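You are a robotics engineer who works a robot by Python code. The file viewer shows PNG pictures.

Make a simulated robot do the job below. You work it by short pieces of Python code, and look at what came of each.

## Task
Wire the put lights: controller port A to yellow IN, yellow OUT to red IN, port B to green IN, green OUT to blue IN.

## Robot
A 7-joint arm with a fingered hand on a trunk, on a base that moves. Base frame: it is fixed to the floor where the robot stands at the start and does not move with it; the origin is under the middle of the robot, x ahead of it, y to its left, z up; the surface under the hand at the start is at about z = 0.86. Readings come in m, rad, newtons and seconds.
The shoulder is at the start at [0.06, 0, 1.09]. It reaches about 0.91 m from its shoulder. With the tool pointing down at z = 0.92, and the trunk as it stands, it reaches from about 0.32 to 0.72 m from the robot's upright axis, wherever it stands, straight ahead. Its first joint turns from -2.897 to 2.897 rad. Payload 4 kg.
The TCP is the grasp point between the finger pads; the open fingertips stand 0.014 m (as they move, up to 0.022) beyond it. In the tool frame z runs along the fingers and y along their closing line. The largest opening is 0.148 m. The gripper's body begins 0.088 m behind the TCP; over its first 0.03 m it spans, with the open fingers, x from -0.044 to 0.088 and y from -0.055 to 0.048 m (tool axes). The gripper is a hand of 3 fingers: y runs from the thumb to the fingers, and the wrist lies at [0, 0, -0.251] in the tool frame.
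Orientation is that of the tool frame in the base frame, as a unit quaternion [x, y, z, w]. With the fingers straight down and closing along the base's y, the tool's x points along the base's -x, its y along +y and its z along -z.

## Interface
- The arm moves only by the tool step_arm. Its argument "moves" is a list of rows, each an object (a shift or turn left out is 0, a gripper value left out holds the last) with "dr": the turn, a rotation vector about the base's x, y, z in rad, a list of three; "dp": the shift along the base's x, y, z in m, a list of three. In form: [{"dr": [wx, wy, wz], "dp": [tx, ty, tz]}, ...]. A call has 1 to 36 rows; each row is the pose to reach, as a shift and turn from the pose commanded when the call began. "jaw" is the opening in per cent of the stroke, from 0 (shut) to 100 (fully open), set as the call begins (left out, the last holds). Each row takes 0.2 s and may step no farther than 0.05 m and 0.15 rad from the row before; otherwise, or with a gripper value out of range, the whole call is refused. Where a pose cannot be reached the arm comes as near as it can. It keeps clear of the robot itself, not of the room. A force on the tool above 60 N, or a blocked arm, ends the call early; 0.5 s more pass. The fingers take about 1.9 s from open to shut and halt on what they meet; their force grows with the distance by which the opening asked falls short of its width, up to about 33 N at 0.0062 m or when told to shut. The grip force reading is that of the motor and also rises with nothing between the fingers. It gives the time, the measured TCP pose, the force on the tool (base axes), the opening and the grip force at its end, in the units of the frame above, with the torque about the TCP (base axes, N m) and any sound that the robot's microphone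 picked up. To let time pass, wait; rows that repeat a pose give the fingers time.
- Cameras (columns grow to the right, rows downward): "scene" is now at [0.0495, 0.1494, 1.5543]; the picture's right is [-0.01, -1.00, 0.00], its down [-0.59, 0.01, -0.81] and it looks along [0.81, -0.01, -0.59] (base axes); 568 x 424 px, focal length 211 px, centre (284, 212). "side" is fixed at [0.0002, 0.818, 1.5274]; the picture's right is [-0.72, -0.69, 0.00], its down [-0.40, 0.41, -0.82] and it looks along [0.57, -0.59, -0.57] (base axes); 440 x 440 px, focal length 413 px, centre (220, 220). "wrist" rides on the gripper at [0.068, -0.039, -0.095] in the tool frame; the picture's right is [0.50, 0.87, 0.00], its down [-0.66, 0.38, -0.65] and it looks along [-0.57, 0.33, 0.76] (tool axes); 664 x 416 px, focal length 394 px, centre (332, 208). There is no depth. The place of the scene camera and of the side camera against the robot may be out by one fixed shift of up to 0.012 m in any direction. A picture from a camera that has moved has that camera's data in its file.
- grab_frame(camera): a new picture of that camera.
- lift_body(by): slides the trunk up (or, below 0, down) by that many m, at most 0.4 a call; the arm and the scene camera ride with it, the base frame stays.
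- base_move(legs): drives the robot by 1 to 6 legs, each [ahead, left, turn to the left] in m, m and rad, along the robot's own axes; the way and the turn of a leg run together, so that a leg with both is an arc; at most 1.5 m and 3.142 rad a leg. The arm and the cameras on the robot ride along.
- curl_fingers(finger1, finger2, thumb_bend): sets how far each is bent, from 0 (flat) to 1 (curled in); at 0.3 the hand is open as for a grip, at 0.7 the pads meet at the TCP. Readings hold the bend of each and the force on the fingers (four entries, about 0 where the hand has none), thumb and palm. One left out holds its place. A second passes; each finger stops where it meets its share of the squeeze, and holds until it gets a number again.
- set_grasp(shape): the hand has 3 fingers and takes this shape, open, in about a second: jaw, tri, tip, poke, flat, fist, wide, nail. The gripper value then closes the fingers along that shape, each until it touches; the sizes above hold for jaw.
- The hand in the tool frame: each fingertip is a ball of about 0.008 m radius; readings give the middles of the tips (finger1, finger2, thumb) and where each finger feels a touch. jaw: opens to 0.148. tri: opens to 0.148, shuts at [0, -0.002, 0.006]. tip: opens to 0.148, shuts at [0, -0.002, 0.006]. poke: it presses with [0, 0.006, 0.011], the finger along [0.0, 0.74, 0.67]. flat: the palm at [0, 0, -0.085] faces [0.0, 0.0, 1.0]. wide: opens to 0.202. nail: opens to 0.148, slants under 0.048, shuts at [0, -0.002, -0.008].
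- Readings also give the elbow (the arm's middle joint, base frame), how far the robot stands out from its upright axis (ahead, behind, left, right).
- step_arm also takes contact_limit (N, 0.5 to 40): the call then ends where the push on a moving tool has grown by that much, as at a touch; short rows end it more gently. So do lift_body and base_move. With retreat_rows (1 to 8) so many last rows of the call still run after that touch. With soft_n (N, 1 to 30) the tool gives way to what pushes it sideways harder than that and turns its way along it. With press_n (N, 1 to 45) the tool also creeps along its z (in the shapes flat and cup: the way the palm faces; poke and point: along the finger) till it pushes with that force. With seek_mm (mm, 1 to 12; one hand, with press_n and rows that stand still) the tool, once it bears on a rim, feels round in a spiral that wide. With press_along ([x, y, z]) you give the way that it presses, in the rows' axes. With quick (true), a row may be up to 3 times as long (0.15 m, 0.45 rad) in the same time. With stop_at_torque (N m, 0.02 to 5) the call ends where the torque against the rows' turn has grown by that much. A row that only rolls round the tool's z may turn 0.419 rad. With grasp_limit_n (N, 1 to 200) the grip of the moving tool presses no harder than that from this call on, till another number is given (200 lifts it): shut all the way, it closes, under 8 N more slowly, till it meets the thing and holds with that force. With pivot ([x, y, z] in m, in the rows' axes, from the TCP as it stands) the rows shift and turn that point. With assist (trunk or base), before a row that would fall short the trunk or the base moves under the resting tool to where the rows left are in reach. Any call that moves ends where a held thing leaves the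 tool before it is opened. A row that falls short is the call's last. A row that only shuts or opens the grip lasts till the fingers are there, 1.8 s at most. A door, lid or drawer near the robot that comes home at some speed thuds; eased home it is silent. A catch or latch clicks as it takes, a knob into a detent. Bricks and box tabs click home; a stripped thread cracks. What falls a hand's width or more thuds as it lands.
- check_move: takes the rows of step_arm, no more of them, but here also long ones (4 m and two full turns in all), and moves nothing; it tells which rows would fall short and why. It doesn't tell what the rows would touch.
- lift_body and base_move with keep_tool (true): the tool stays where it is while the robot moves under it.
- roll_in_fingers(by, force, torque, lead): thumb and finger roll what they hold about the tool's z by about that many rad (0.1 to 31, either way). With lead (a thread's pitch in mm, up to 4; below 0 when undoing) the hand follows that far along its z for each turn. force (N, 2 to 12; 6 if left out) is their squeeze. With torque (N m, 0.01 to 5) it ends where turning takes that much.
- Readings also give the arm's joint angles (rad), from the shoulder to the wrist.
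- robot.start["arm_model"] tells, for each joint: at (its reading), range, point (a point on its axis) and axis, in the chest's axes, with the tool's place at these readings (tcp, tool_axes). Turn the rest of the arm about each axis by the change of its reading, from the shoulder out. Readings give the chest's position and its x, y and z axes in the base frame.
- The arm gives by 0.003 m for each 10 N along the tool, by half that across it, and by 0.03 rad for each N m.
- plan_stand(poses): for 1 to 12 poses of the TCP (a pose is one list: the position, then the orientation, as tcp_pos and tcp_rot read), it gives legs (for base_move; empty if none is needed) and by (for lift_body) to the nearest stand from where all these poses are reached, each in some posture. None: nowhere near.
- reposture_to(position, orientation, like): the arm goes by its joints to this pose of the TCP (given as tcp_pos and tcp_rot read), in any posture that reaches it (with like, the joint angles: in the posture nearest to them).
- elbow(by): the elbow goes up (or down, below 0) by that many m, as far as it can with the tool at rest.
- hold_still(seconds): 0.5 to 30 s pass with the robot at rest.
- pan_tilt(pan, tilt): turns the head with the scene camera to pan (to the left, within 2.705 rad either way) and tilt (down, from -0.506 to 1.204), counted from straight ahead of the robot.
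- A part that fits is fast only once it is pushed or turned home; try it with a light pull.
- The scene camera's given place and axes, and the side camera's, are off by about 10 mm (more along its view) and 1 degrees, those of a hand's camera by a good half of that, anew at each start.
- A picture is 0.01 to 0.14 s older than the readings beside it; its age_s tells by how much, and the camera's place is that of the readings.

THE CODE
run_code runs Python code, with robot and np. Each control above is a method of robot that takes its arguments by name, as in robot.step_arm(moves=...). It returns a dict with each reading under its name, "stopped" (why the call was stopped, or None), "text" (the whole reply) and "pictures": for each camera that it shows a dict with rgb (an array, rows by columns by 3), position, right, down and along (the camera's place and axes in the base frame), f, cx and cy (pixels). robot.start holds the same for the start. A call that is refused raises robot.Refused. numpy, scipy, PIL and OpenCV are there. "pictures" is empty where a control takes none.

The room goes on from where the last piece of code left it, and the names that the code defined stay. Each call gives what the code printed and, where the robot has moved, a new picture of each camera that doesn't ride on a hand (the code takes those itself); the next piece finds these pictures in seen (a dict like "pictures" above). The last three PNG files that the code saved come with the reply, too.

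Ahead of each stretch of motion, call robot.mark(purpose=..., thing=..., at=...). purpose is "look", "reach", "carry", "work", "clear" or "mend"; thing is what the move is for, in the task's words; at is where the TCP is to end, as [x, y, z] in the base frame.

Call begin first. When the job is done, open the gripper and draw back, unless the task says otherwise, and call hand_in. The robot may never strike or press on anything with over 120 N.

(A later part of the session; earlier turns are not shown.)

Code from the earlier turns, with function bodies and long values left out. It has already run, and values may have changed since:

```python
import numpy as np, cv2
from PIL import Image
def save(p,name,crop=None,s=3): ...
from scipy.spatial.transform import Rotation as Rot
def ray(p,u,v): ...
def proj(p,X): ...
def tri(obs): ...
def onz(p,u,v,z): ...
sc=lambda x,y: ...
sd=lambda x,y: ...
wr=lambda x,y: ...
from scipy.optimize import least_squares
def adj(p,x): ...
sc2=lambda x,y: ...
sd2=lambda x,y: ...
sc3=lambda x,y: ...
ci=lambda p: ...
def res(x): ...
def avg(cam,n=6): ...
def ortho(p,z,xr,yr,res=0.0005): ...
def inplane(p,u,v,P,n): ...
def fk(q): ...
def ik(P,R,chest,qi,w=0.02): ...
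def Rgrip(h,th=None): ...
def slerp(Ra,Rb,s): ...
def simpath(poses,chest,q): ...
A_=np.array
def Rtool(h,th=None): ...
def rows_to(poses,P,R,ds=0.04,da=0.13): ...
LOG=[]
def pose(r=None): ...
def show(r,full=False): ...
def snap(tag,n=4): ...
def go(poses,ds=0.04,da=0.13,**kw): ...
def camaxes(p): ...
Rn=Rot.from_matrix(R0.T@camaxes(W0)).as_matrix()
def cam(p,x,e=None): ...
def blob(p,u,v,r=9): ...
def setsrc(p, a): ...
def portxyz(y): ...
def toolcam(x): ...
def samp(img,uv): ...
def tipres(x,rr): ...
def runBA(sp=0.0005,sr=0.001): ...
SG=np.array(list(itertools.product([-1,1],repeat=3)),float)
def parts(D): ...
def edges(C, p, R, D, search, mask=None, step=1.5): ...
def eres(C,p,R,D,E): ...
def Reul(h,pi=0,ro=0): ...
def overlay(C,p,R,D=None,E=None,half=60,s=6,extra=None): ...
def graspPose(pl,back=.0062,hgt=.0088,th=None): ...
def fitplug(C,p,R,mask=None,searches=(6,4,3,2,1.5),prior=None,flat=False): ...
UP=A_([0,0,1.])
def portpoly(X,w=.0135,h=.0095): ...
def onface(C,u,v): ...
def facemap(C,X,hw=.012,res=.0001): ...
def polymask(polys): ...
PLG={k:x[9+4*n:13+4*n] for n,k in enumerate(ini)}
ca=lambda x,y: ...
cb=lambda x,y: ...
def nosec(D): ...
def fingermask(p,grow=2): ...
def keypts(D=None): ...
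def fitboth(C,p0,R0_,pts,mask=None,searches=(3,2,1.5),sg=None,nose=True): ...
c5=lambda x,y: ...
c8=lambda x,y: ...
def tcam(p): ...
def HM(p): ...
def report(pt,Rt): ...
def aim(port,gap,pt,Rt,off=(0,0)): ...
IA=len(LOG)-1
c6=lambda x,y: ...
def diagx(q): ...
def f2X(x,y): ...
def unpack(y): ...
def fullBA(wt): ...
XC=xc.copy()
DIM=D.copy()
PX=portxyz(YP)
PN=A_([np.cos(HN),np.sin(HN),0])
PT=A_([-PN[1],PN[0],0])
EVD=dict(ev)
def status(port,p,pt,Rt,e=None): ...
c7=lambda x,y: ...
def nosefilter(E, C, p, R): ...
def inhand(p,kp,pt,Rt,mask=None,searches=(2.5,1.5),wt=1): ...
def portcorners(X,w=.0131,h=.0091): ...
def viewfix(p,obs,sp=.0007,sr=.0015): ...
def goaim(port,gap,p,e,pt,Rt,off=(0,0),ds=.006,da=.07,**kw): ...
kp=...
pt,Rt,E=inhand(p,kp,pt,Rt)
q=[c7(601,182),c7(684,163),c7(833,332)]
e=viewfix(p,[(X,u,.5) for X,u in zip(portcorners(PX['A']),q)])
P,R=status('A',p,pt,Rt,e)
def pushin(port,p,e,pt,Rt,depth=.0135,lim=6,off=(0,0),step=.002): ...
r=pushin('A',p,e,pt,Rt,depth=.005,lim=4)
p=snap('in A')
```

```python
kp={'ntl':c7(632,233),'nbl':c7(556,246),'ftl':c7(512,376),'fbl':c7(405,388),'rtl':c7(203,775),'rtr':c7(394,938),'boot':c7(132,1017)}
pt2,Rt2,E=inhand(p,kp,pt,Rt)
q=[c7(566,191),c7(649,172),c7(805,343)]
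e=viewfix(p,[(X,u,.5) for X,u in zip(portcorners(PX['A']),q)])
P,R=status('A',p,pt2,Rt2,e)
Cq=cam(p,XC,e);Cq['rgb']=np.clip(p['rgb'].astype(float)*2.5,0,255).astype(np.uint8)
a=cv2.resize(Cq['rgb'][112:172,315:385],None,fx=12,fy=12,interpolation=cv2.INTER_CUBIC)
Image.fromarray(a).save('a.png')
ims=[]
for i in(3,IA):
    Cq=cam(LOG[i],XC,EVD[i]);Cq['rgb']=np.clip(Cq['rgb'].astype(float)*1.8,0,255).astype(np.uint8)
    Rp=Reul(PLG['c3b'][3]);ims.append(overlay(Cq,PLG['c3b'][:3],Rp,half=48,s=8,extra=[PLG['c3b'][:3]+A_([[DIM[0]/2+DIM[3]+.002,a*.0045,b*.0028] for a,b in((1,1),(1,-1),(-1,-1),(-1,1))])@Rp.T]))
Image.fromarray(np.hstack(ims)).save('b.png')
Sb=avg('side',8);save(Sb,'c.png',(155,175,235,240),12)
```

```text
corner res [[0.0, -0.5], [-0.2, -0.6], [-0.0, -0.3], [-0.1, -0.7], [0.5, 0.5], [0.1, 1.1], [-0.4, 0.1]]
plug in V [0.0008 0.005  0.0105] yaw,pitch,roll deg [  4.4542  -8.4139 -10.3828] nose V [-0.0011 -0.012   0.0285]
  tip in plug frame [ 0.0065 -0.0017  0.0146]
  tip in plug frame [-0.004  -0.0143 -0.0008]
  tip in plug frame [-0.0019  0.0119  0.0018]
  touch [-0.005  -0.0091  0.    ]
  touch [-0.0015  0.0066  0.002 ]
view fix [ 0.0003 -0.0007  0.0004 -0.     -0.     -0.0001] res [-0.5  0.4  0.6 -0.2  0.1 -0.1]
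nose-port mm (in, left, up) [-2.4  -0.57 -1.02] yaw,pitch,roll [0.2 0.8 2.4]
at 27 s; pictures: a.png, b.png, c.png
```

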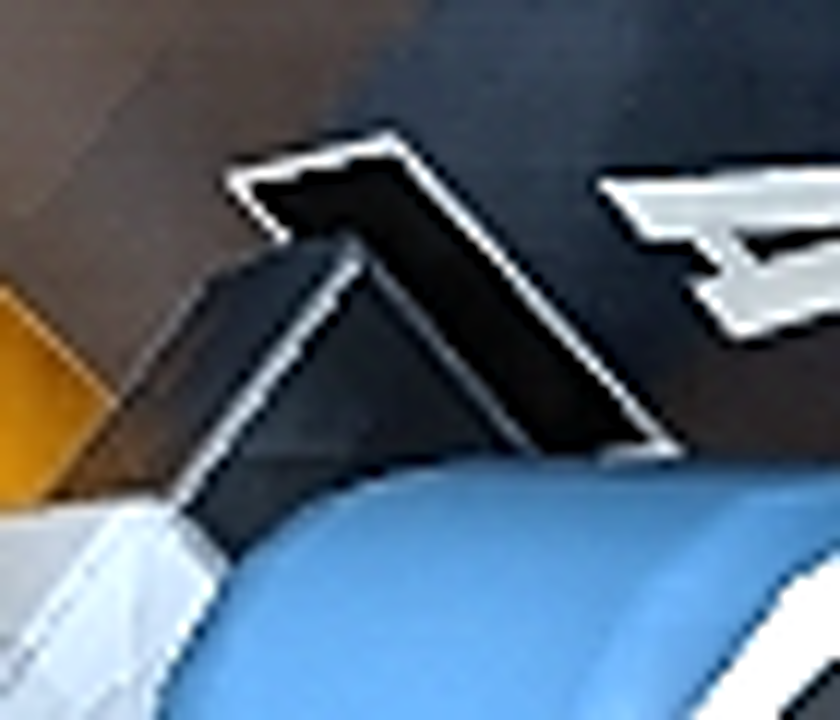

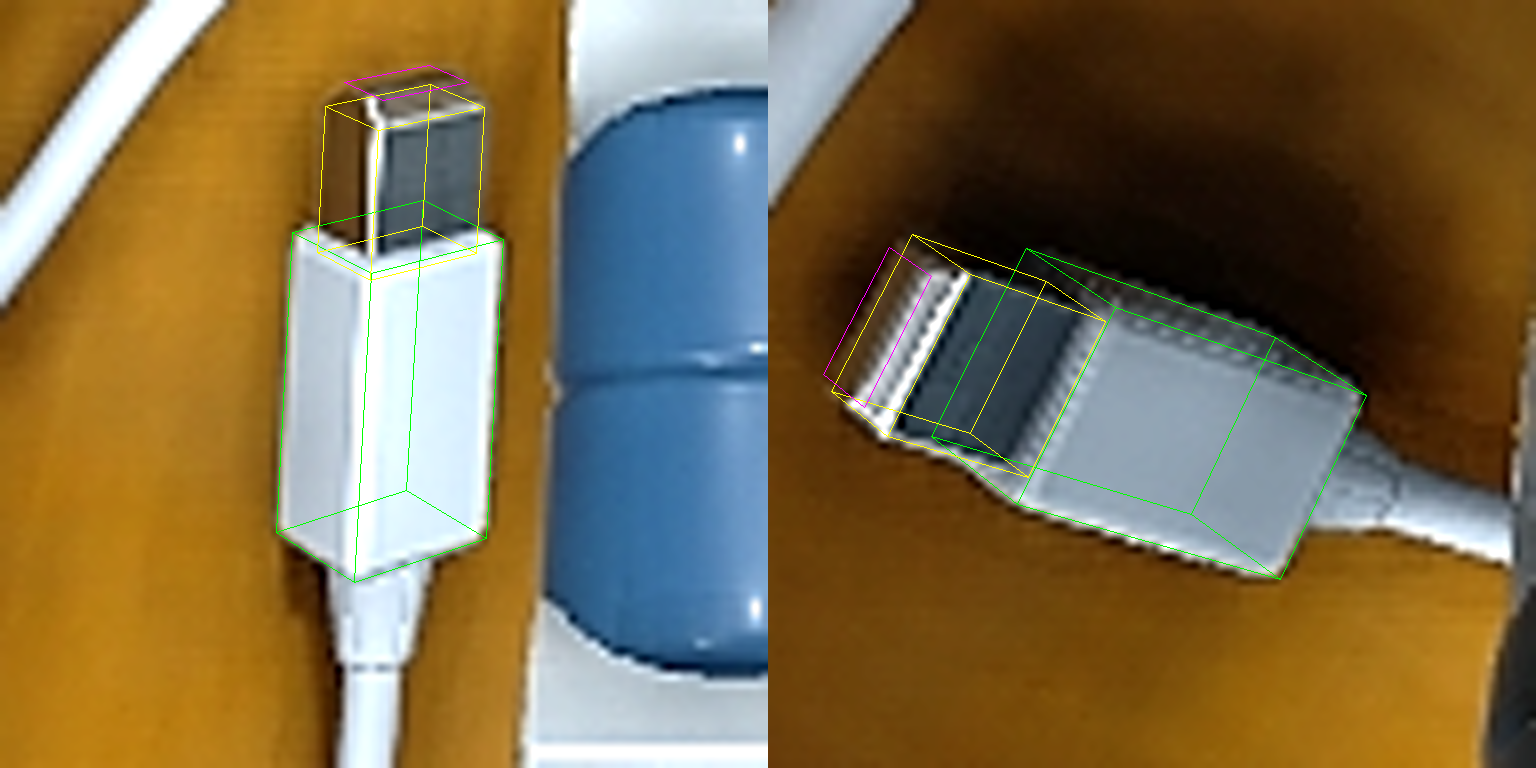

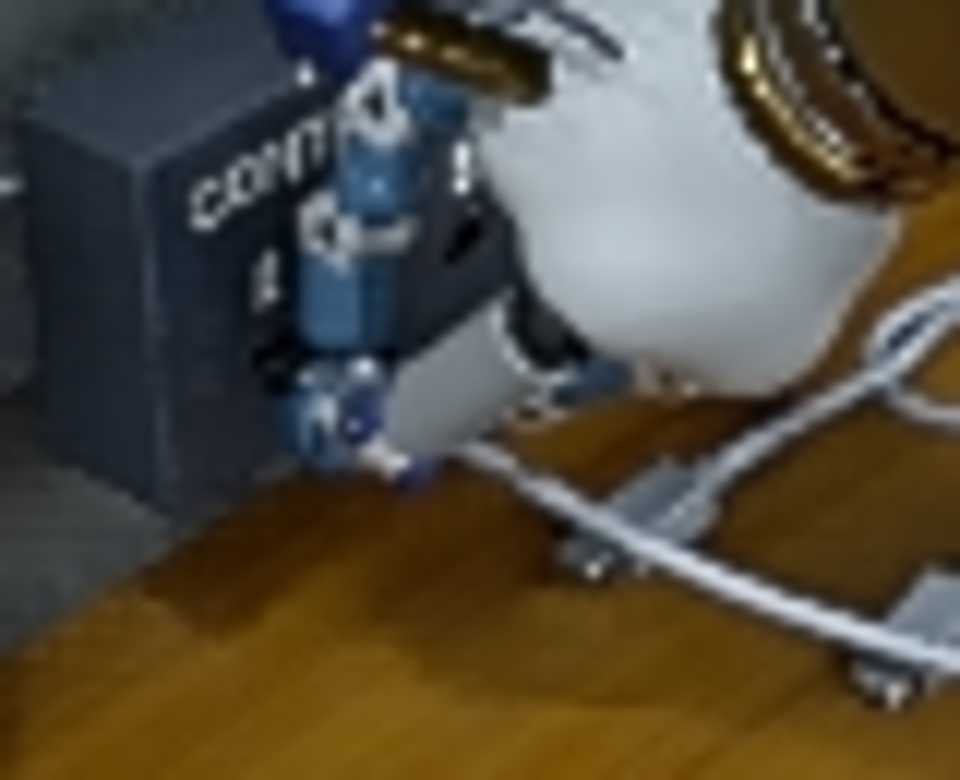

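```python
def rel(*pts,**kw):
    rows=[{'dp':(PN*a/1e3+PT*b/1e3+UP*c/1e3).tolist()} for a,b,c in pts]
    r=robot.step_arm(moves=rows,**kw);show(r);return r
r=rel((-1.8,.5,.5),(-1.5,1.0,1.1),(0,1.0,1.1),(1.5,1.0,1.1),(3,1.0,1.1),(4.5,1.0,1.1),(6,1.0,1.1),contact_limit=5)
p=snap('in A2');save(p,'b.png',(255,100,395,265),7)
status('A',p,pt,Rt)
```

```text
{'stopped': "stopped in row 6: the force on the tool changed by as much as was asked; the commanded pose now lies on the row's line, as far along as the tool got", 'clock': 28.7, 'tcp_pos': [0.646, 0.268, 0.9541], 'wrist_force': [-2.2, -0.1, -0.2], 'wrist_torque': [0.03, 0.01, 0.02], 'bend': [0.69, 0.65, 0.7], 'finger forces': [0.1, 7.1, 0.0, 0.1, 7.2, 0.1], 'joint angles': [-0.014, 0.145, -0.054, 1.543, 0.293, 0.686, 0.942]}
{'touch': [None, [-0.0093, 0.0045, 0.0084], [-0.0023, -0.01, 0.0084]], "joints allow a turn about the tool's z of": [2.094, -4.014], 'stopped in row 6': "the force on the tool changed by as much as was asked; the commanded pose now lies on the row's line, as far along as the tool got"}
nose-port mm (in, left, up) [-0.52 -0.31 -0.28] yaw,pitch,roll [-0.4 -0.1  0.1]
at 29 s; pictures: scene, side, b.png
```

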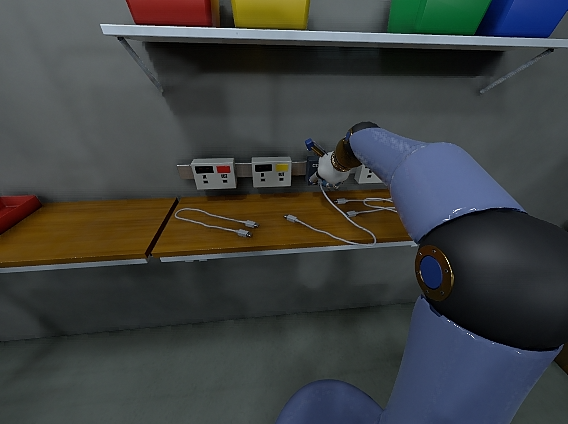

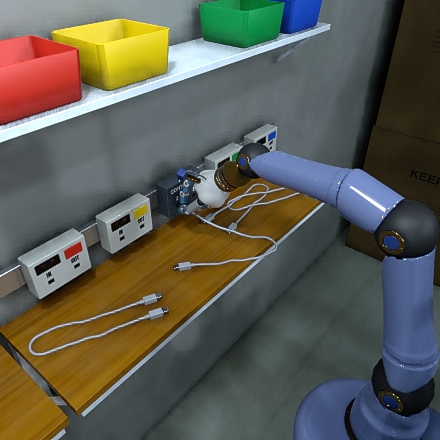

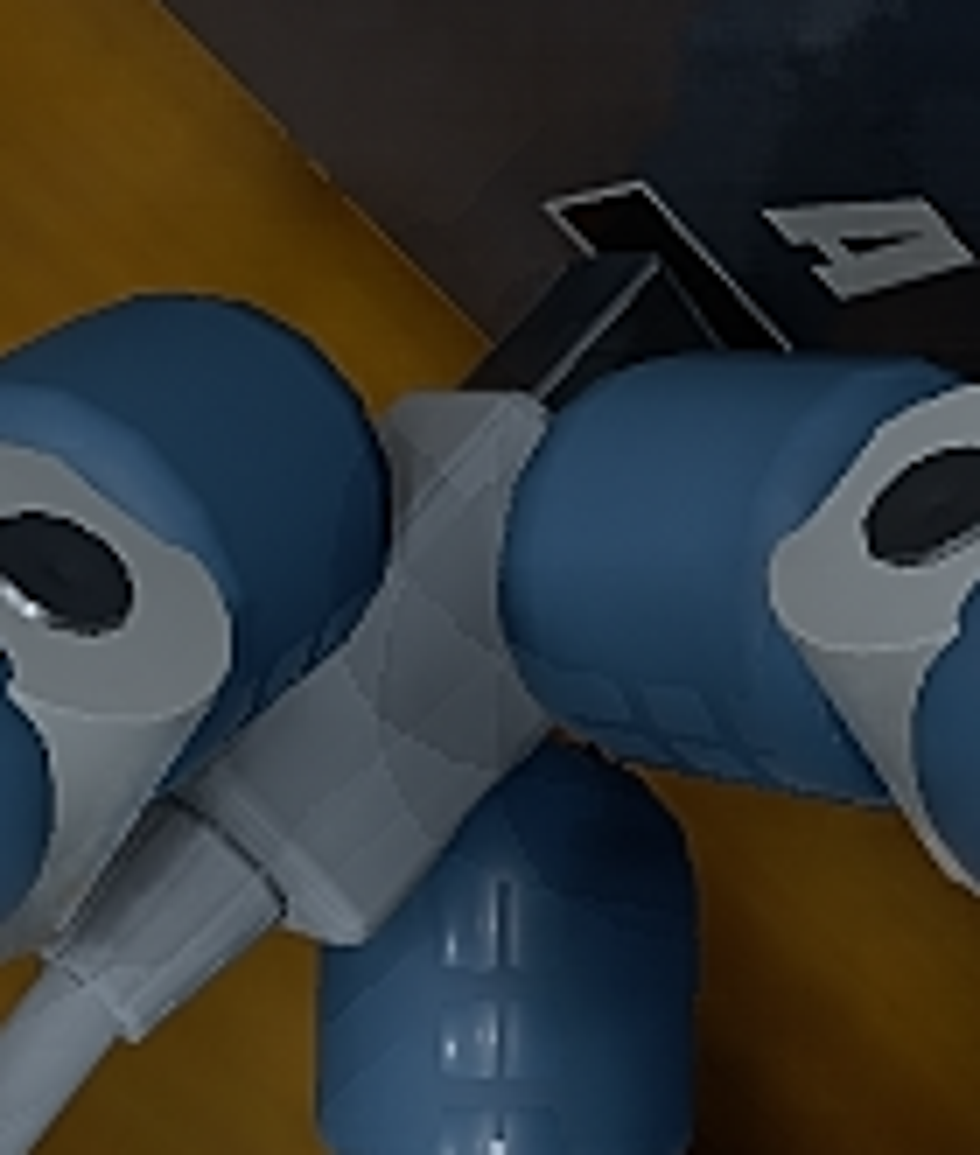

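```python
kp={'ntl':c7(661,262),'nbl':c7(575,265),'ftl':c7(535,396),'fbl':c7(408,395),'rtl':c7(192,775),'rtr':c7(360,943),'boot':c7(88,995)}
pt2,Rt2,E=inhand(p,kp,pt,Rt)
q=[c7(558,209),c7(640,191)]
e=viewfix(p,[(X,u,.5) for X,u in zip(portcorners(PX['A']),q)])
P,R=status('A',p,pt2,Rt2,e)
def bright(C,k=2.2):
    C=dict(C);C['rgb']=(255*(np.clip(C['rgb']/255.*k,0,1))**.8).astype(np.uint8);return C
Image.fromarray(overlay(bright(cam(p,XC,e)),P+R@pt2,R@Rt2,E=E,half=80,s=7,extra=[portcorners(PX['A'])])).save('a.png')
Image.fromarray(cv2.resize(bright(p,3)['rgb'][112:172,315:385],None,fx=12,fy=12,interpolation=cv2.INTER_CUBIC)).save('b.png')
```

```text
corner res [[-0.4, 0.2], [0.0, -0.1], [-0.6, 0.1], [0.8, -0.8], [0.5, -0.6], [-0.1, 1.2], [0.1, 0.5]]
plug in V [0.0009 0.0058 0.0106] yaw,pitch,roll deg [-0.0745 -9.9551 -4.765 ] nose V [ 0.0009 -0.0117  0.0282]
  tip in plug frame [0.0073 0.0002 0.0152]
  tip in plug frame [-0.0029 -0.0132  0.0007]
  tip in plug frame [-0.0024  0.0119  0.0015]
  touch [-0.0016 -0.0078  0.0009]
  touch [-0.0024  0.0083  0.0014]
view fix [-0.0002 -0.0005  0.0001  0.      0.0001 -0.0001] res [-0.6  0.4  0.7 -0.2]
nose-port mm (in, left, up) [-1.79 -2.33 -1.58] yaw,pitch,roll [-4.5  0.2  7.3]
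at 29 s; pictures: a.png, b.png
```

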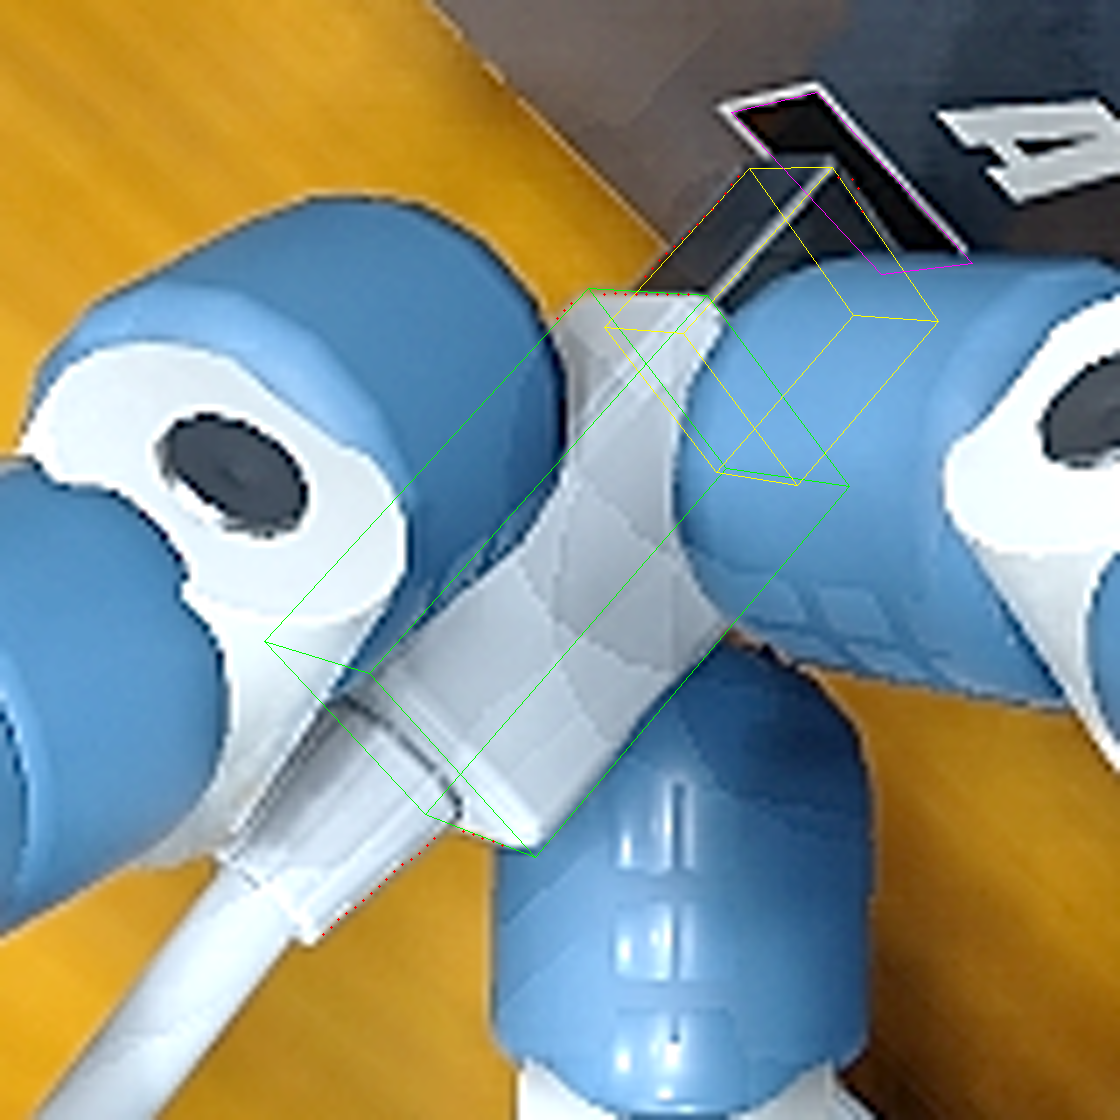

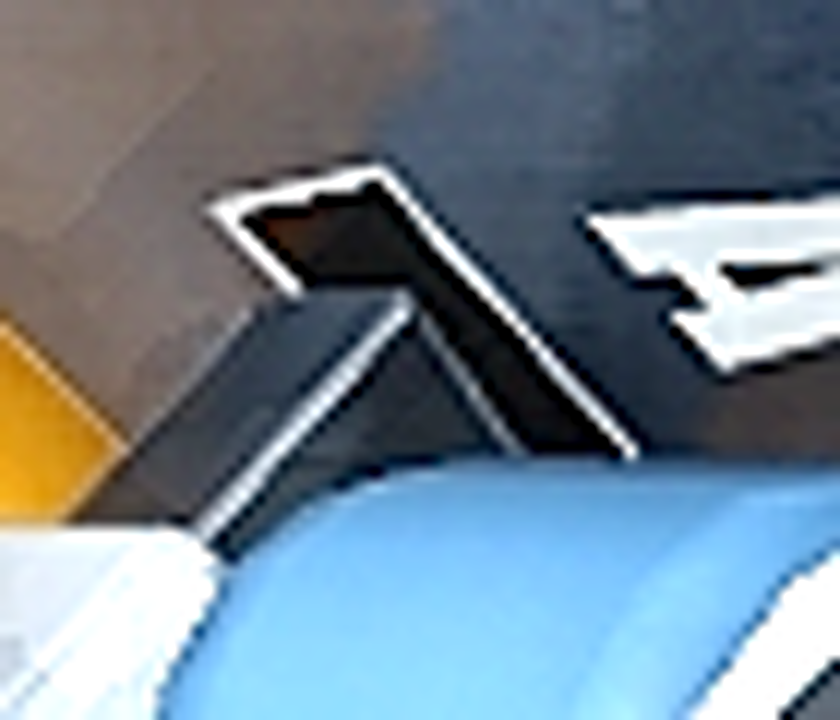

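```python
FR=.0002
def fmap(C,X,hw=.09): 
    a=np.arange(hw,-hw,-FR)-FR/2;G=X+PT*a[None,:,None]+UP*a[:,None,None]
    uv=proj(C,G).astype(np.float32)-.5
    return cv2.remap(C['rgb'].astype(np.float32).mean(2),uv[...,0],uv[...,1],cv2.INTER_CUBIC)
def f2i(l,u,hw=.09): return int(round((hw-l)/FR)),int(round((hw-u)/FR))
def track(p,X,T,patches,e0=None,sr=.0012,verbose=True,thr=.8):
    # T: reference face map about X; patches: (left, up, half width, half height) in m about X
    e=np.zeros(6) if e0 is None else e0.copy()
    for S in(22,6):
        C=cam(p,XC,e);I=cv2.GaussianBlur(fmap(C,X),(0,0),1.2);obs=[];sc=[]
        for l,u,a,b in patches:
            i,j=f2i(l,u);a=int(a/FR);b=int(b/FR);t=T[j-b:j+b,i-a:i+a]
            m=cv2.matchTemplate(I[j-b-S:j+b+S,i-a-S:i+a+S],t,cv2.TM_CCOEFF_NORMED);jj,ii=np.unravel_index(m.argmax(),m.shape);sc.append(round(float(m.max()),2))
            if m.max()<thr or ii in(0,2*S) or jj in(0,2*S): continue
            sub=lambda a,b,c:(a-c)/(2*(a-2*b+c));dx=ii-S+sub(*m[jj,ii-1:ii+2]);dy=jj-S+sub(*m[jj-1:jj+2,ii])
            Xp=X+PT*l+UP*u;obs.append((Xp,proj(C,Xp-PT*dx*FR-UP*dy*FR),.25))
        f=lambda e:np.r_[np.concatenate([(proj(cam(p,XC,e),Xp)-u)/s_ for Xp,u,s_ in obs]),e[:3]/.001,e[3:]/sr]
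        s=least_squares(f,e,x_scale=.001,loss='soft_l1',f_scale=2);e=s.x
    if verbose: print('track',sc,'e',e,'res',np.round(s.fun[:-6],1))
    return e
TCON=cv2.GaussianBlur(fmap(cam(LOG[IA],XC,EVD[IA]),PX['A']),(0,0),1.2)
PCON=[(.0155,.0455,.008,.008),(.004,.0455,.007,.008),(-.007,.0455,.007,.008),(-.017,.0455,.006,.008),(-.027,.0455,.006,.008),(0,.0185,.006,.009),(.006,.0045,.004,.003),(-.006,.0045,.004,.003),(.006,-.0045,.004,.003)]
for i in range(IA+1,len(LOG)):
    e=track(LOG[i],PX['A'],TCON,PCON);print(LOG[i]['tag'],LOG[i]['P']+e[:3])
robot.mark(purpose='mend',thing='plug into controller port A',at=aim('A',-.011,pt,Rt)[0].tolist())
r=rel((-2,.3,.3),(-4,1,1))
p=snap('back A');e=track(p,PX['A'],TCON,PCON);print(p['P']+e[:3]);save(bright(p),'a.png',(255,100,395,265),7)
status('A',p,pt,Rt,e)
```

```text
track [1.0, 1.0, 0.99, 0.99, 0.99, 0.99, 0.98, 0.99, 0.98] e [-0.0001 -0.0011  0.0011 -0.0002  0.0001  0.    ] res [-0.  -0.1  0.   0.1  0.2 -0.   0.2 -0.  -0.1 -0.1 -0.3 -0.1  0.2  0.3  0.1 -0.4 -0.1  0.4]
pre A2 [0.6307 0.2688 0.9556]
track [0.99, 0.99, 0.99, 0.99, 0.98, 0.99, 0.96, 0.84, 0.84] e [ 0.0003  0.     -0.0001 -0.0006 -0.0001 -0.0002] res [-0.2 -0.5 -0.1 -0.2 -0.  -0.   0.1  0.1 -0.2  0.3 -1.2  0.1  0.6 -0.2  1.2  0.1  0.1  0.5]
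near A [0.642  0.2687 0.955 ]
track [0.99, 0.99, 0.99, 0.99, 0.91, 0.98, 0.97, 0.72, 0.7] e [ 0.0005 -0.0007  0.     -0.0005 -0.0002 -0.0001] res [-0.3 -0.1 -0.3 -0.1 -0.  -0.1  0.  -0.2  0.2  0.3 -0.7  0.3  1.6  0.1]
in A [0.6449 0.2672 0.9539]
track [0.99, 0.98, 0.99, 0.99, 0.77, 0.99, 0.96, 0.56, 0.9] e [-0.0002 -0.0005  0.0001 -0.0011  0.0002 -0.0001] res [-0.3 -0.6 -0.3 -0.3  0.1 -0.1  0.3  0.1 -1.1  0.4  0.9  0.1  0.6  0.8]
in A2 [0.6458 0.2675 0.9542]
{'stopped': None, 'clock': 29.8, 'tcp_pos': [0.6433, 0.2669, 0.9556], 'wrist_force': [1.1, -0.7, -0.5], 'wrist_torque': [0.01, -0.06, 0.01], 'bend': [0.69, 0.65, 0.7], 'finger forces': [0.1, 7.0, 0.1, 0.0, 6.8, 0.1], 'joint angles': [-0.016, 0.133, -0.054, 1.555, 0.291, 0.684, 0.944]}
{'touch': [None, [-0.0096, 0.0049, 0.0078], [-0.0018, -0.0074, 0.0083]], "joints allow a turn about the tool's z of": [2.094, -4.014]}
track [0.99, 0.99, 0.99, 0.99, 0.97, 0.99, 0.97, 0.91, 0.97] e [-0.0008  0.0008 -0.0005 -0.0006 -0.0007 -0.0005] res [-0.5 -0.8 -0.3 -0.2 -0.1  0.1  0.   0.5 -0.1  0.7 -1.3  0.1  0.8 -0.3  1.4  0.3  0.5 -0.2]
[0.6425 0.2677 0.9551]
nose-port mm (in, left, up) [-4.05 -0.37  0.71] yaw,pitch,roll [-0.4 -0.  -0. ]
at 30 s; pictures: scene, side, a.png
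```

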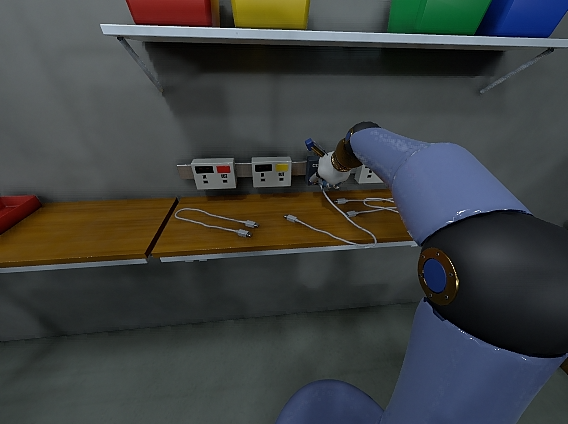

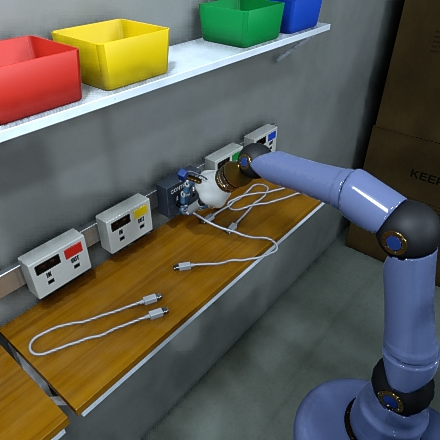

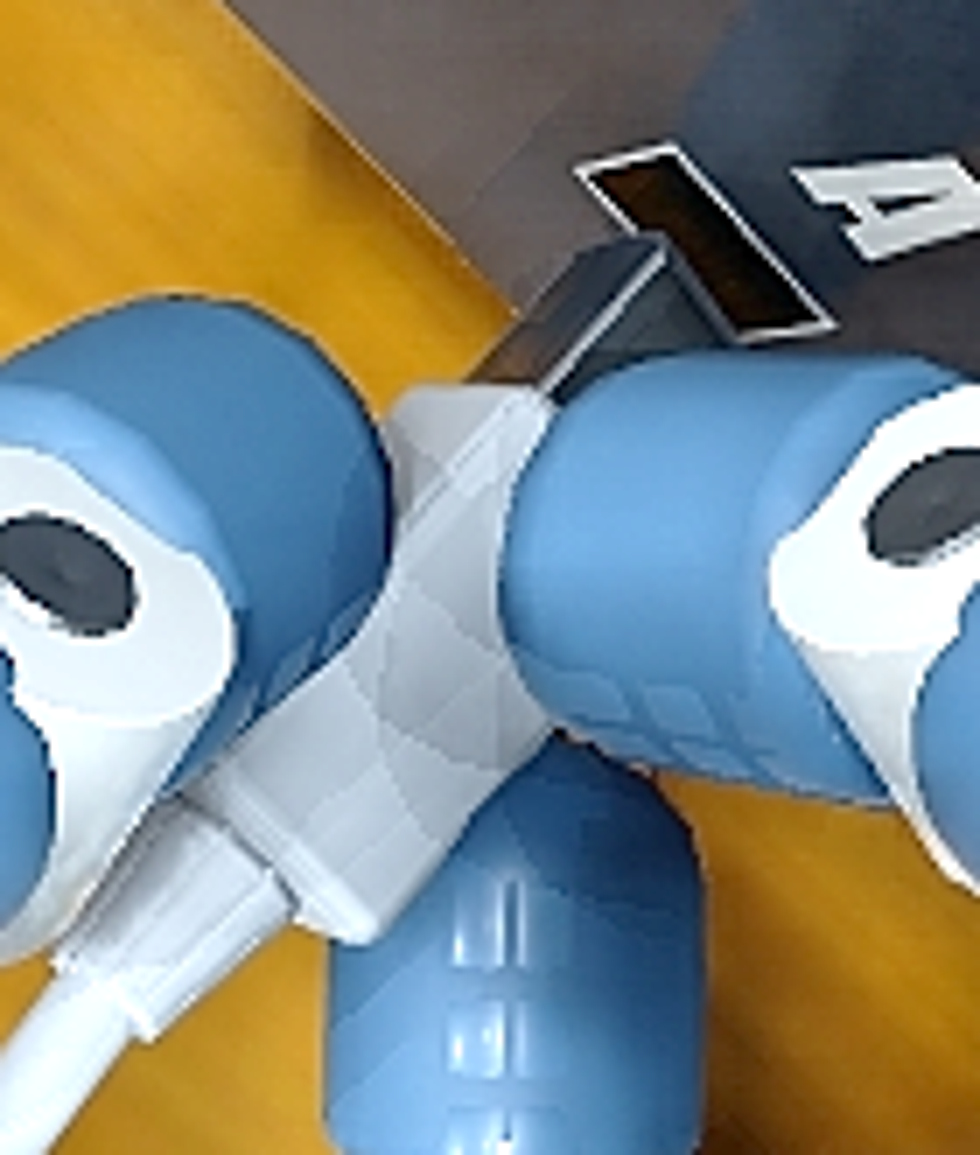

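```python
kp={'ntl':c7(667,247),'nbl':c7(582,253),'ftl':c7(540,391),'fbl':c7(412,389),'rtl':c7(200,775),'rtr':c7(372,941),'boot':c7(101,1003)}
pt,Rt,E=inhand(p,kp,pt2,Rt2)
status('A',p,pt,Rt,e)
r=goaim('A',.0035,p,e,pt,Rt,off=(.0003,.0002),ds=.002,da=.04)
p=snap('near A3');e=track(p,PX['A'],TCON,PCON)
def retrack(p,pt,Rt,searches=(3,2,1.5)):
    C=tcam(p);F=lambda y:(pt+y[:3],Rt@Rot.from_rotvec(y[3:]).as_matrix());x=np.zeros(6);sg=A_([.0007]*3+[.04]*3);mask=HM(p)
    for se in searches:
        E=nosefilter(edges(C,*F(x),DIM,se,mask),C,*F(x))
        x=least_squares(lambda y:np.r_[eres(C,*F(y),DIM,E),y/sg],x,loss='soft_l1',f_scale=.6,x_scale=[.001]*3+[.05]*3).x
    print('in-hand change',x);return (*F(x),E)
P,R=status('A',p,pt,Rt,e)
Image.fromarray(overlay(bright(cam(p,XC,e)),P+R@pt,R@Rt,half=80,s=7,extra=[portcorners(PX['A'])])).save('a.png')
save(bright(p),'b.png',(255,100,395,265),7)
```

```text
corner res [[-0.5, 0.8], [-0.0, -0.0], [-0.7, -0.1], [1.2, -1.0], [0.2, -0.2], [-0.2, 1.2], [0.1, -0.4]]
plug in V [0.0009 0.0053 0.0107] yaw,pitch,roll deg [  1.5023 -10.9454  -5.686 ] nose V [ 0.0003 -0.0126  0.0279]
  tip in plug frame [ 0.0072 -0.0001  0.0147]
  tip in plug frame [-0.0032 -0.014   0.0009]
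  tip in plug frame [-0.002   0.0117  0.0006]
  touch [-0.0026 -0.0082  0.0009]
  touch [-0.0015  0.0063  0.0023]
nose-port mm (in, left, up) [-4.69 -1.5   0.2 ] yaw,pitch,roll [-3.2 -1.1  6.6]
{'stopped': None, 'clock': 31.9, 'tcp_pos': [0.6442, 0.2711, 0.955], 'wrist_force': [-0.4, -0.8, -0.5], 'wrist_torque': [0.01, -0.01, 0.0], 'bend': [0.69, 0.65, 0.7], 'finger forces': [0.0, 6.9, 0.0, 0.0, 6.8, 0.0], 'joint angles': [-0.047, 0.147, -0.056, 1.522, 0.182, 0.714, 0.939]}
{'touch': [None, [-0.0099, 0.0048, 0.0077], [-0.0021, -0.0074, 0.0077]], "joints allow a turn about the tool's z of": [2.094, -4.014]}
track [0.99, 0.99, 0.99, 0.98, 0.3, 0.91, 0.95, 0.52, 0.58] e [-0.0006 -0.0013  0.0004 -0.0002 -0.0003 -0.0004] res [-0.2 -0.7 -0.1 -0.1 -0.   0.2 -0.1  0.5 -0.3  0.8  1.1 -0.5]
nose-port mm (in, left, up) [-3.6   0.87 -0.09] yaw,pitch,roll [ 0.  -0.1  0.1]
at 32 s; pictures: scene, side, a.png, b.png
```

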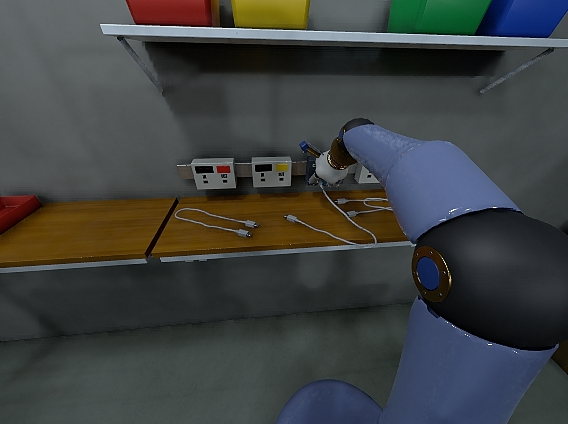

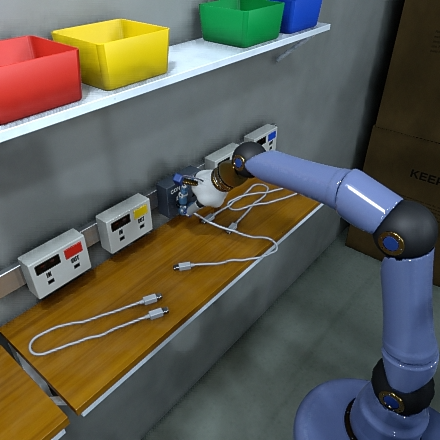

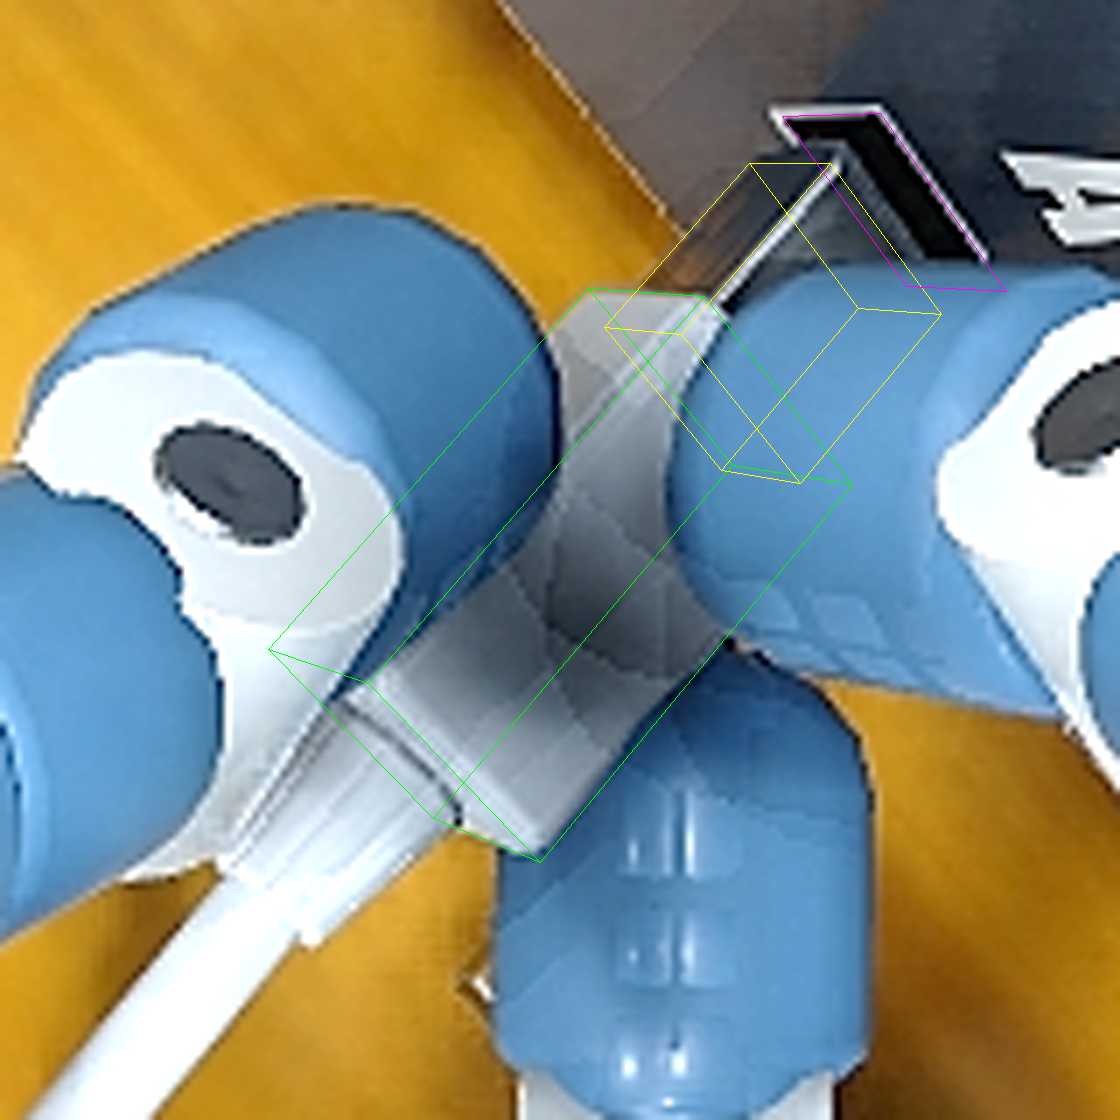

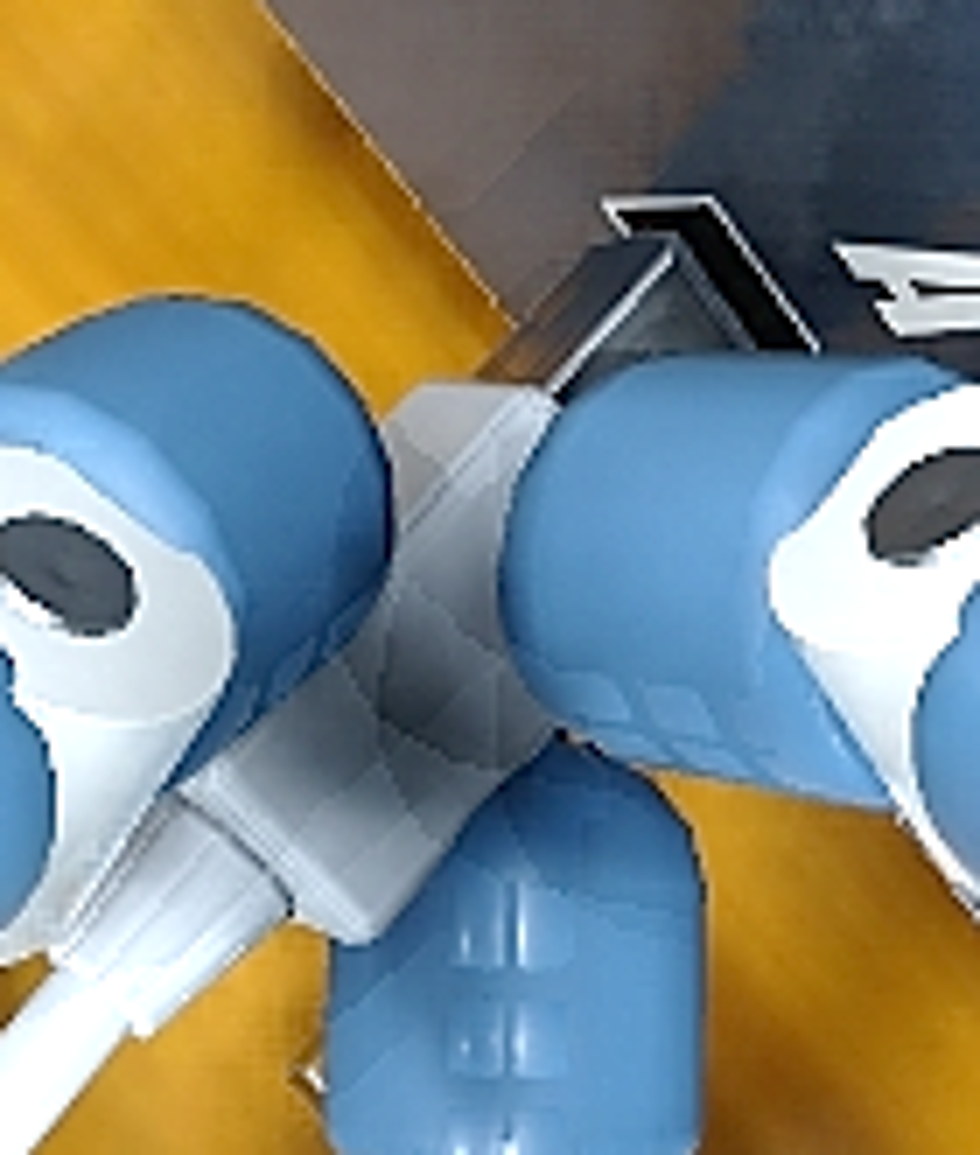

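```python
kp={'ntl':c7(674,248),'nbl':c7(588,253),'ftl':c7(545,392),'fbl':c7(420,387),'rtl':c7(198,772),'rtr':c7(368,941),'boot':c7(95,998)}
pt,Rt,E=inhand(p,kp,pt,Rt)
P,R=status('A',p,pt,Rt,e)
d=P+R@(pt+Rt@keypts()['nose'])-PX['A'];l,u=-(d@PT)*1e3*.6,-(d@UP)*1e3;print(l,u)
robot.mark(purpose='work',thing='plug into controller port A',at=aim('A',-.011,pt,Rt)[0].tolist())
r=rel(*[(a,l,u) for a in(.5,1.5,2.5,3.5,4.5,5.5,6.5,7.5)],contact_limit=2.5)
p=snap('in A3');e=track(p,PX['A'],TCON,PCON);status('A',p,pt,Rt,e)
save(bright(p),'b.png',(255,100,395,265),7)
```

```text
corner res [[-0.5, 0.8], [0.2, -0.1], [-0.7, -0.2], [0.8, -1.0], [0.3, -0.2], [-0.1, 1.0], [0.3, -0.3]]
plug in V [0.0007 0.0051 0.0104] yaw,pitch,roll deg [  0.9513 -11.5256  -5.3013] nose V [ 0.0003 -0.0129  0.0275]
  tip in plug frame [ 0.0073 -0.0002  0.0143]
  tip in plug frame [-0.003  -0.0142  0.0007]
  tip in plug frame [-0.0021  0.0115  0.0003]
  touch [-0.0028 -0.0084  0.0005]
  touch [-0.0021  0.0059  0.0022]
nose-port mm (in, left, up) [-3.62  0.8   0.45] yaw,pitch,roll [-0.6 -0.7  0.4]
-0.4771036668929404 -0.45043369305219905
{'stopped': "stopped in row 8: the force on the tool changed by as much as was asked; the commanded pose now lies on the row's line, as far along as the tool got", 'clock': 34.0, 'tcp_pos': [0.6494, 0.2711, 0.9559], 'wrist_force': [-1.1, -1.1, 0.3], 'wrist_torque': [0.02, 0.05, -0.01], 'bend': [0.69, 0.65, 0.7], 'finger forces': [0.0, 7.3, 0.0, 0.1, 7.0, 0.1], 'joint angles': [-0.047, 0.162, -0.056, 1.501, 0.18, 0.717, 0.942]}
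{'touch': [None, [-0.0097, 0.0054, 0.0084], [-0.0022, -0.0087, 0.0076]], "joints allow a turn about the tool's z of": [2.094, -4.014], 'stopped in row 8': "the force on the tool changed by as much as was asked; the commanded pose now lies on the row's line, as far along as the tool got"}
track [0.99, 0.98, 0.96, 0.42, 0.06, 0.05, 0.73, 0.1, 0.4] e [-0.001  -0.0005 -0.0003  0.0001 -0.     -0.0001] res [ 0.2 -0.1 -0.1  0.  -0.1  0.2]
nose-port mm (in, left, up) [1.21 1.18 0.78] yaw,pitch,roll [-0.6 -0.8  0.5]
at 34 s; pictures: scene, side, b.png
```

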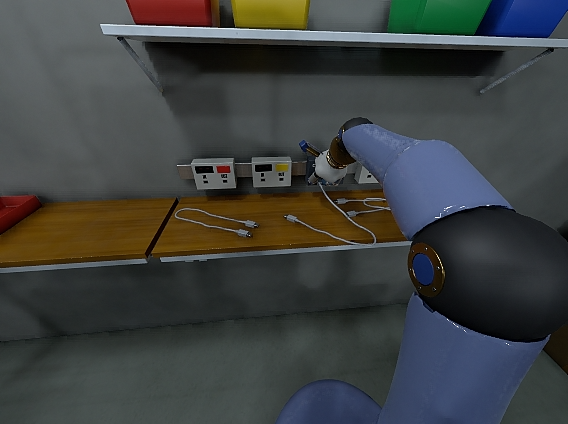

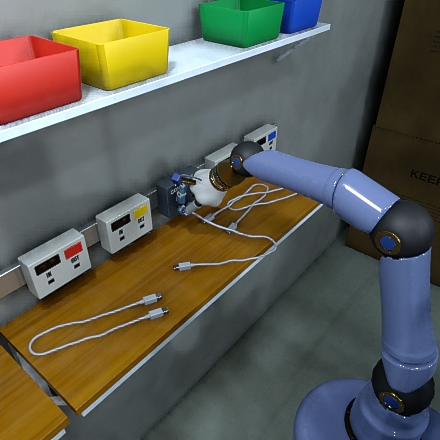

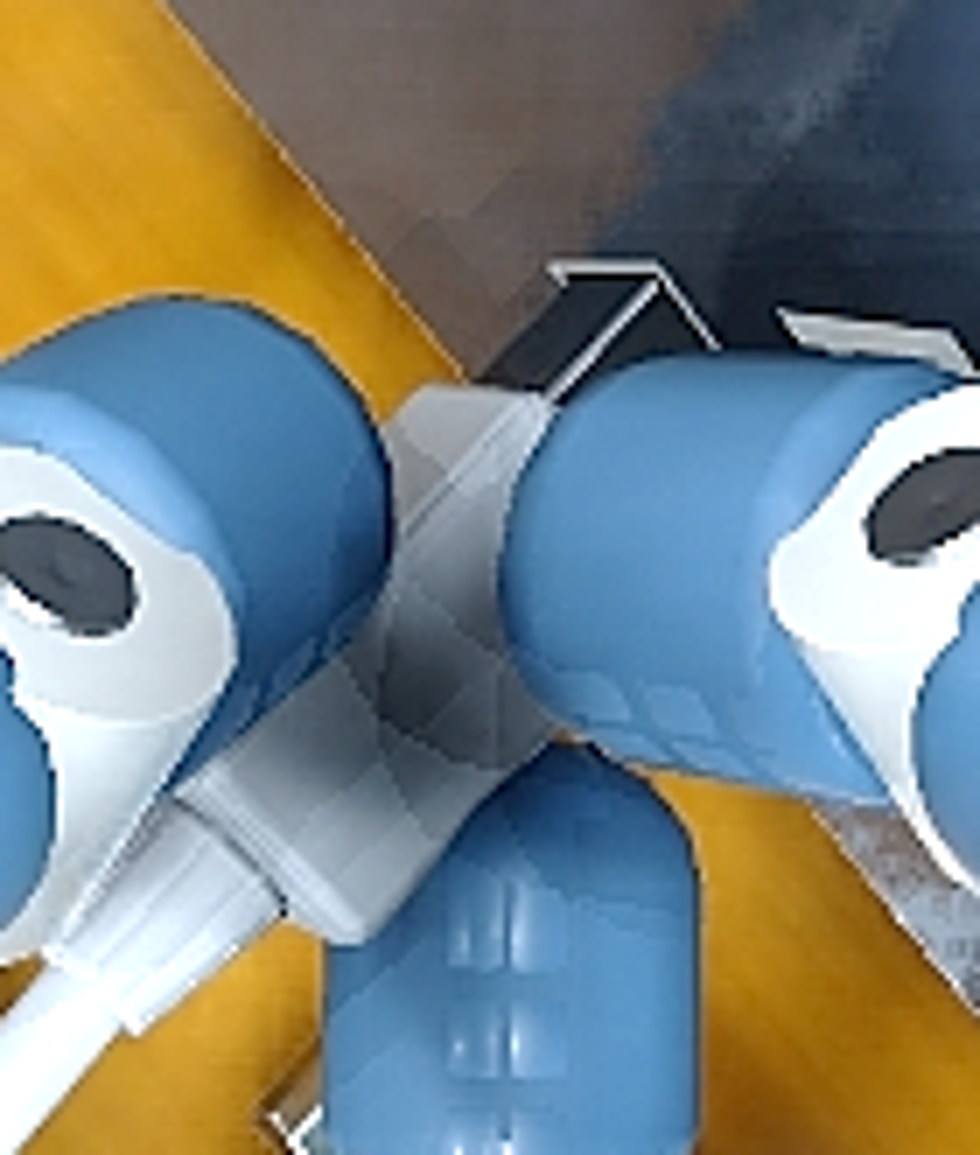

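```python
r=rel((1.5,-.4,-.4),(3,-.7,-.6),(5,-.7,-.6),(7,-.7,-.6),(9,-.7,-.6),(11,-.7,-.6),(13,-.7,-.6),contact_limit=10);print(r['text'])
p=snap('in A4');e=track(p,PX['A'],TCON,PCON);status('A',p,pt,Rt,e)
save(bright(p),'b.png',(255,100,395,265),7)
```

```text
{'stopped': "stopped in row 7: the force on the tool changed by as much as was asked; the commanded pose now lies on the row's line, as far along as the tool got", 'clock': 36.0, 'tcp_pos': [0.6549, 0.2703, 0.956], 'wrist_force': [-4.9, 0.9, 1.1], 'wrist_torque': [0.02, -0.03, -0.05], 'bend': [0.68, 0.65, 0.7], 'finger forces': [2.8, 7.3, 0.0, 0.1, 7.3, 0.0], 'joint angles': [-0.047, 0.182, -0.056, 1.473, 0.18, 0.728, 0.942]}
{'touch': [[0.0289, 0.0175, -0.0027], [-0.0114, 0.0039, 0.0075], [-0.003, -0.0088, 0.0079]], "joints allow a turn about the tool's z of": [2.094, -4.712], 'stopped in row 7': "the force on the tool changed by as much as was asked; the commanded pose now lies on the row's line, as far along as the tool got"}
clock: 36.0
tcp_pos: [0.6549, 0.2703, 0.956]
tcp_rot: [0.893, 0.247, 0.374, 0.044]
wrist_force: [-4.9, 0.9, 1.1]
wrist_torque: [0.02, -0.03, -0.05]
finger_gap: 0.0062
finger_force: 8.8
shape: fingers
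bend: [0.68, 0.65, 0.7]
finger forces: [2.8, 7.3, 0.0, 0.1, 7.3, 0.0]
fingertips: [[0.0091, 0.005, 0.0059], [-0.0126, 0.0085, 0.0072], [-0.0003, -0.0139, 0.0087]]
touch: [[0.0289, 0.0175, -0.0027], [-0.0114, 0.0039, 0.0075], [-0.003, -0.0088, 0.0079]]
joint angles: [-0.047, 0.182, -0.056, 1.473, 0.18, 0.728, 0.942]
elbow: [0.1593, 0.2443, 1.1291]
joints allow a turn about the tool's z of: [2.094, -4.712]
trunk travel left (down, up): [-0.237, 0.353]
robot x, y, heading: [0.0021, 0.2425, 0.005]
stands out: [0.68, 0.285, 0.329, 0.296]
chest position: [0.0006, 0.2439, 0.8023]
chest axes: [[1.0, 0.0005, 0.0005], [-0.0005, 1.0, 0.0], [-0.0005, 0.0, 1.0]]
head pan, tilt: [-0.014, 0.628]
stopped in row 7: the force on the tool changed by as much as was asked; the commanded pose now lies on the row's line, as far along as the tool got
track [0.98, 0.67, 0.29, 0.09, -0.17, 0.21, 0.3, 0.16, 0.34] e [-0.0004  0.0001 -0.0003 -0.     -0.      0.    ] res [-0.  0.]
nose-port mm (in, left, up) [7.3  0.48 0.74] yaw,pitch,roll [-0.6 -0.6  0.5]
at 36 s; pictures: scene, side, b.png
```

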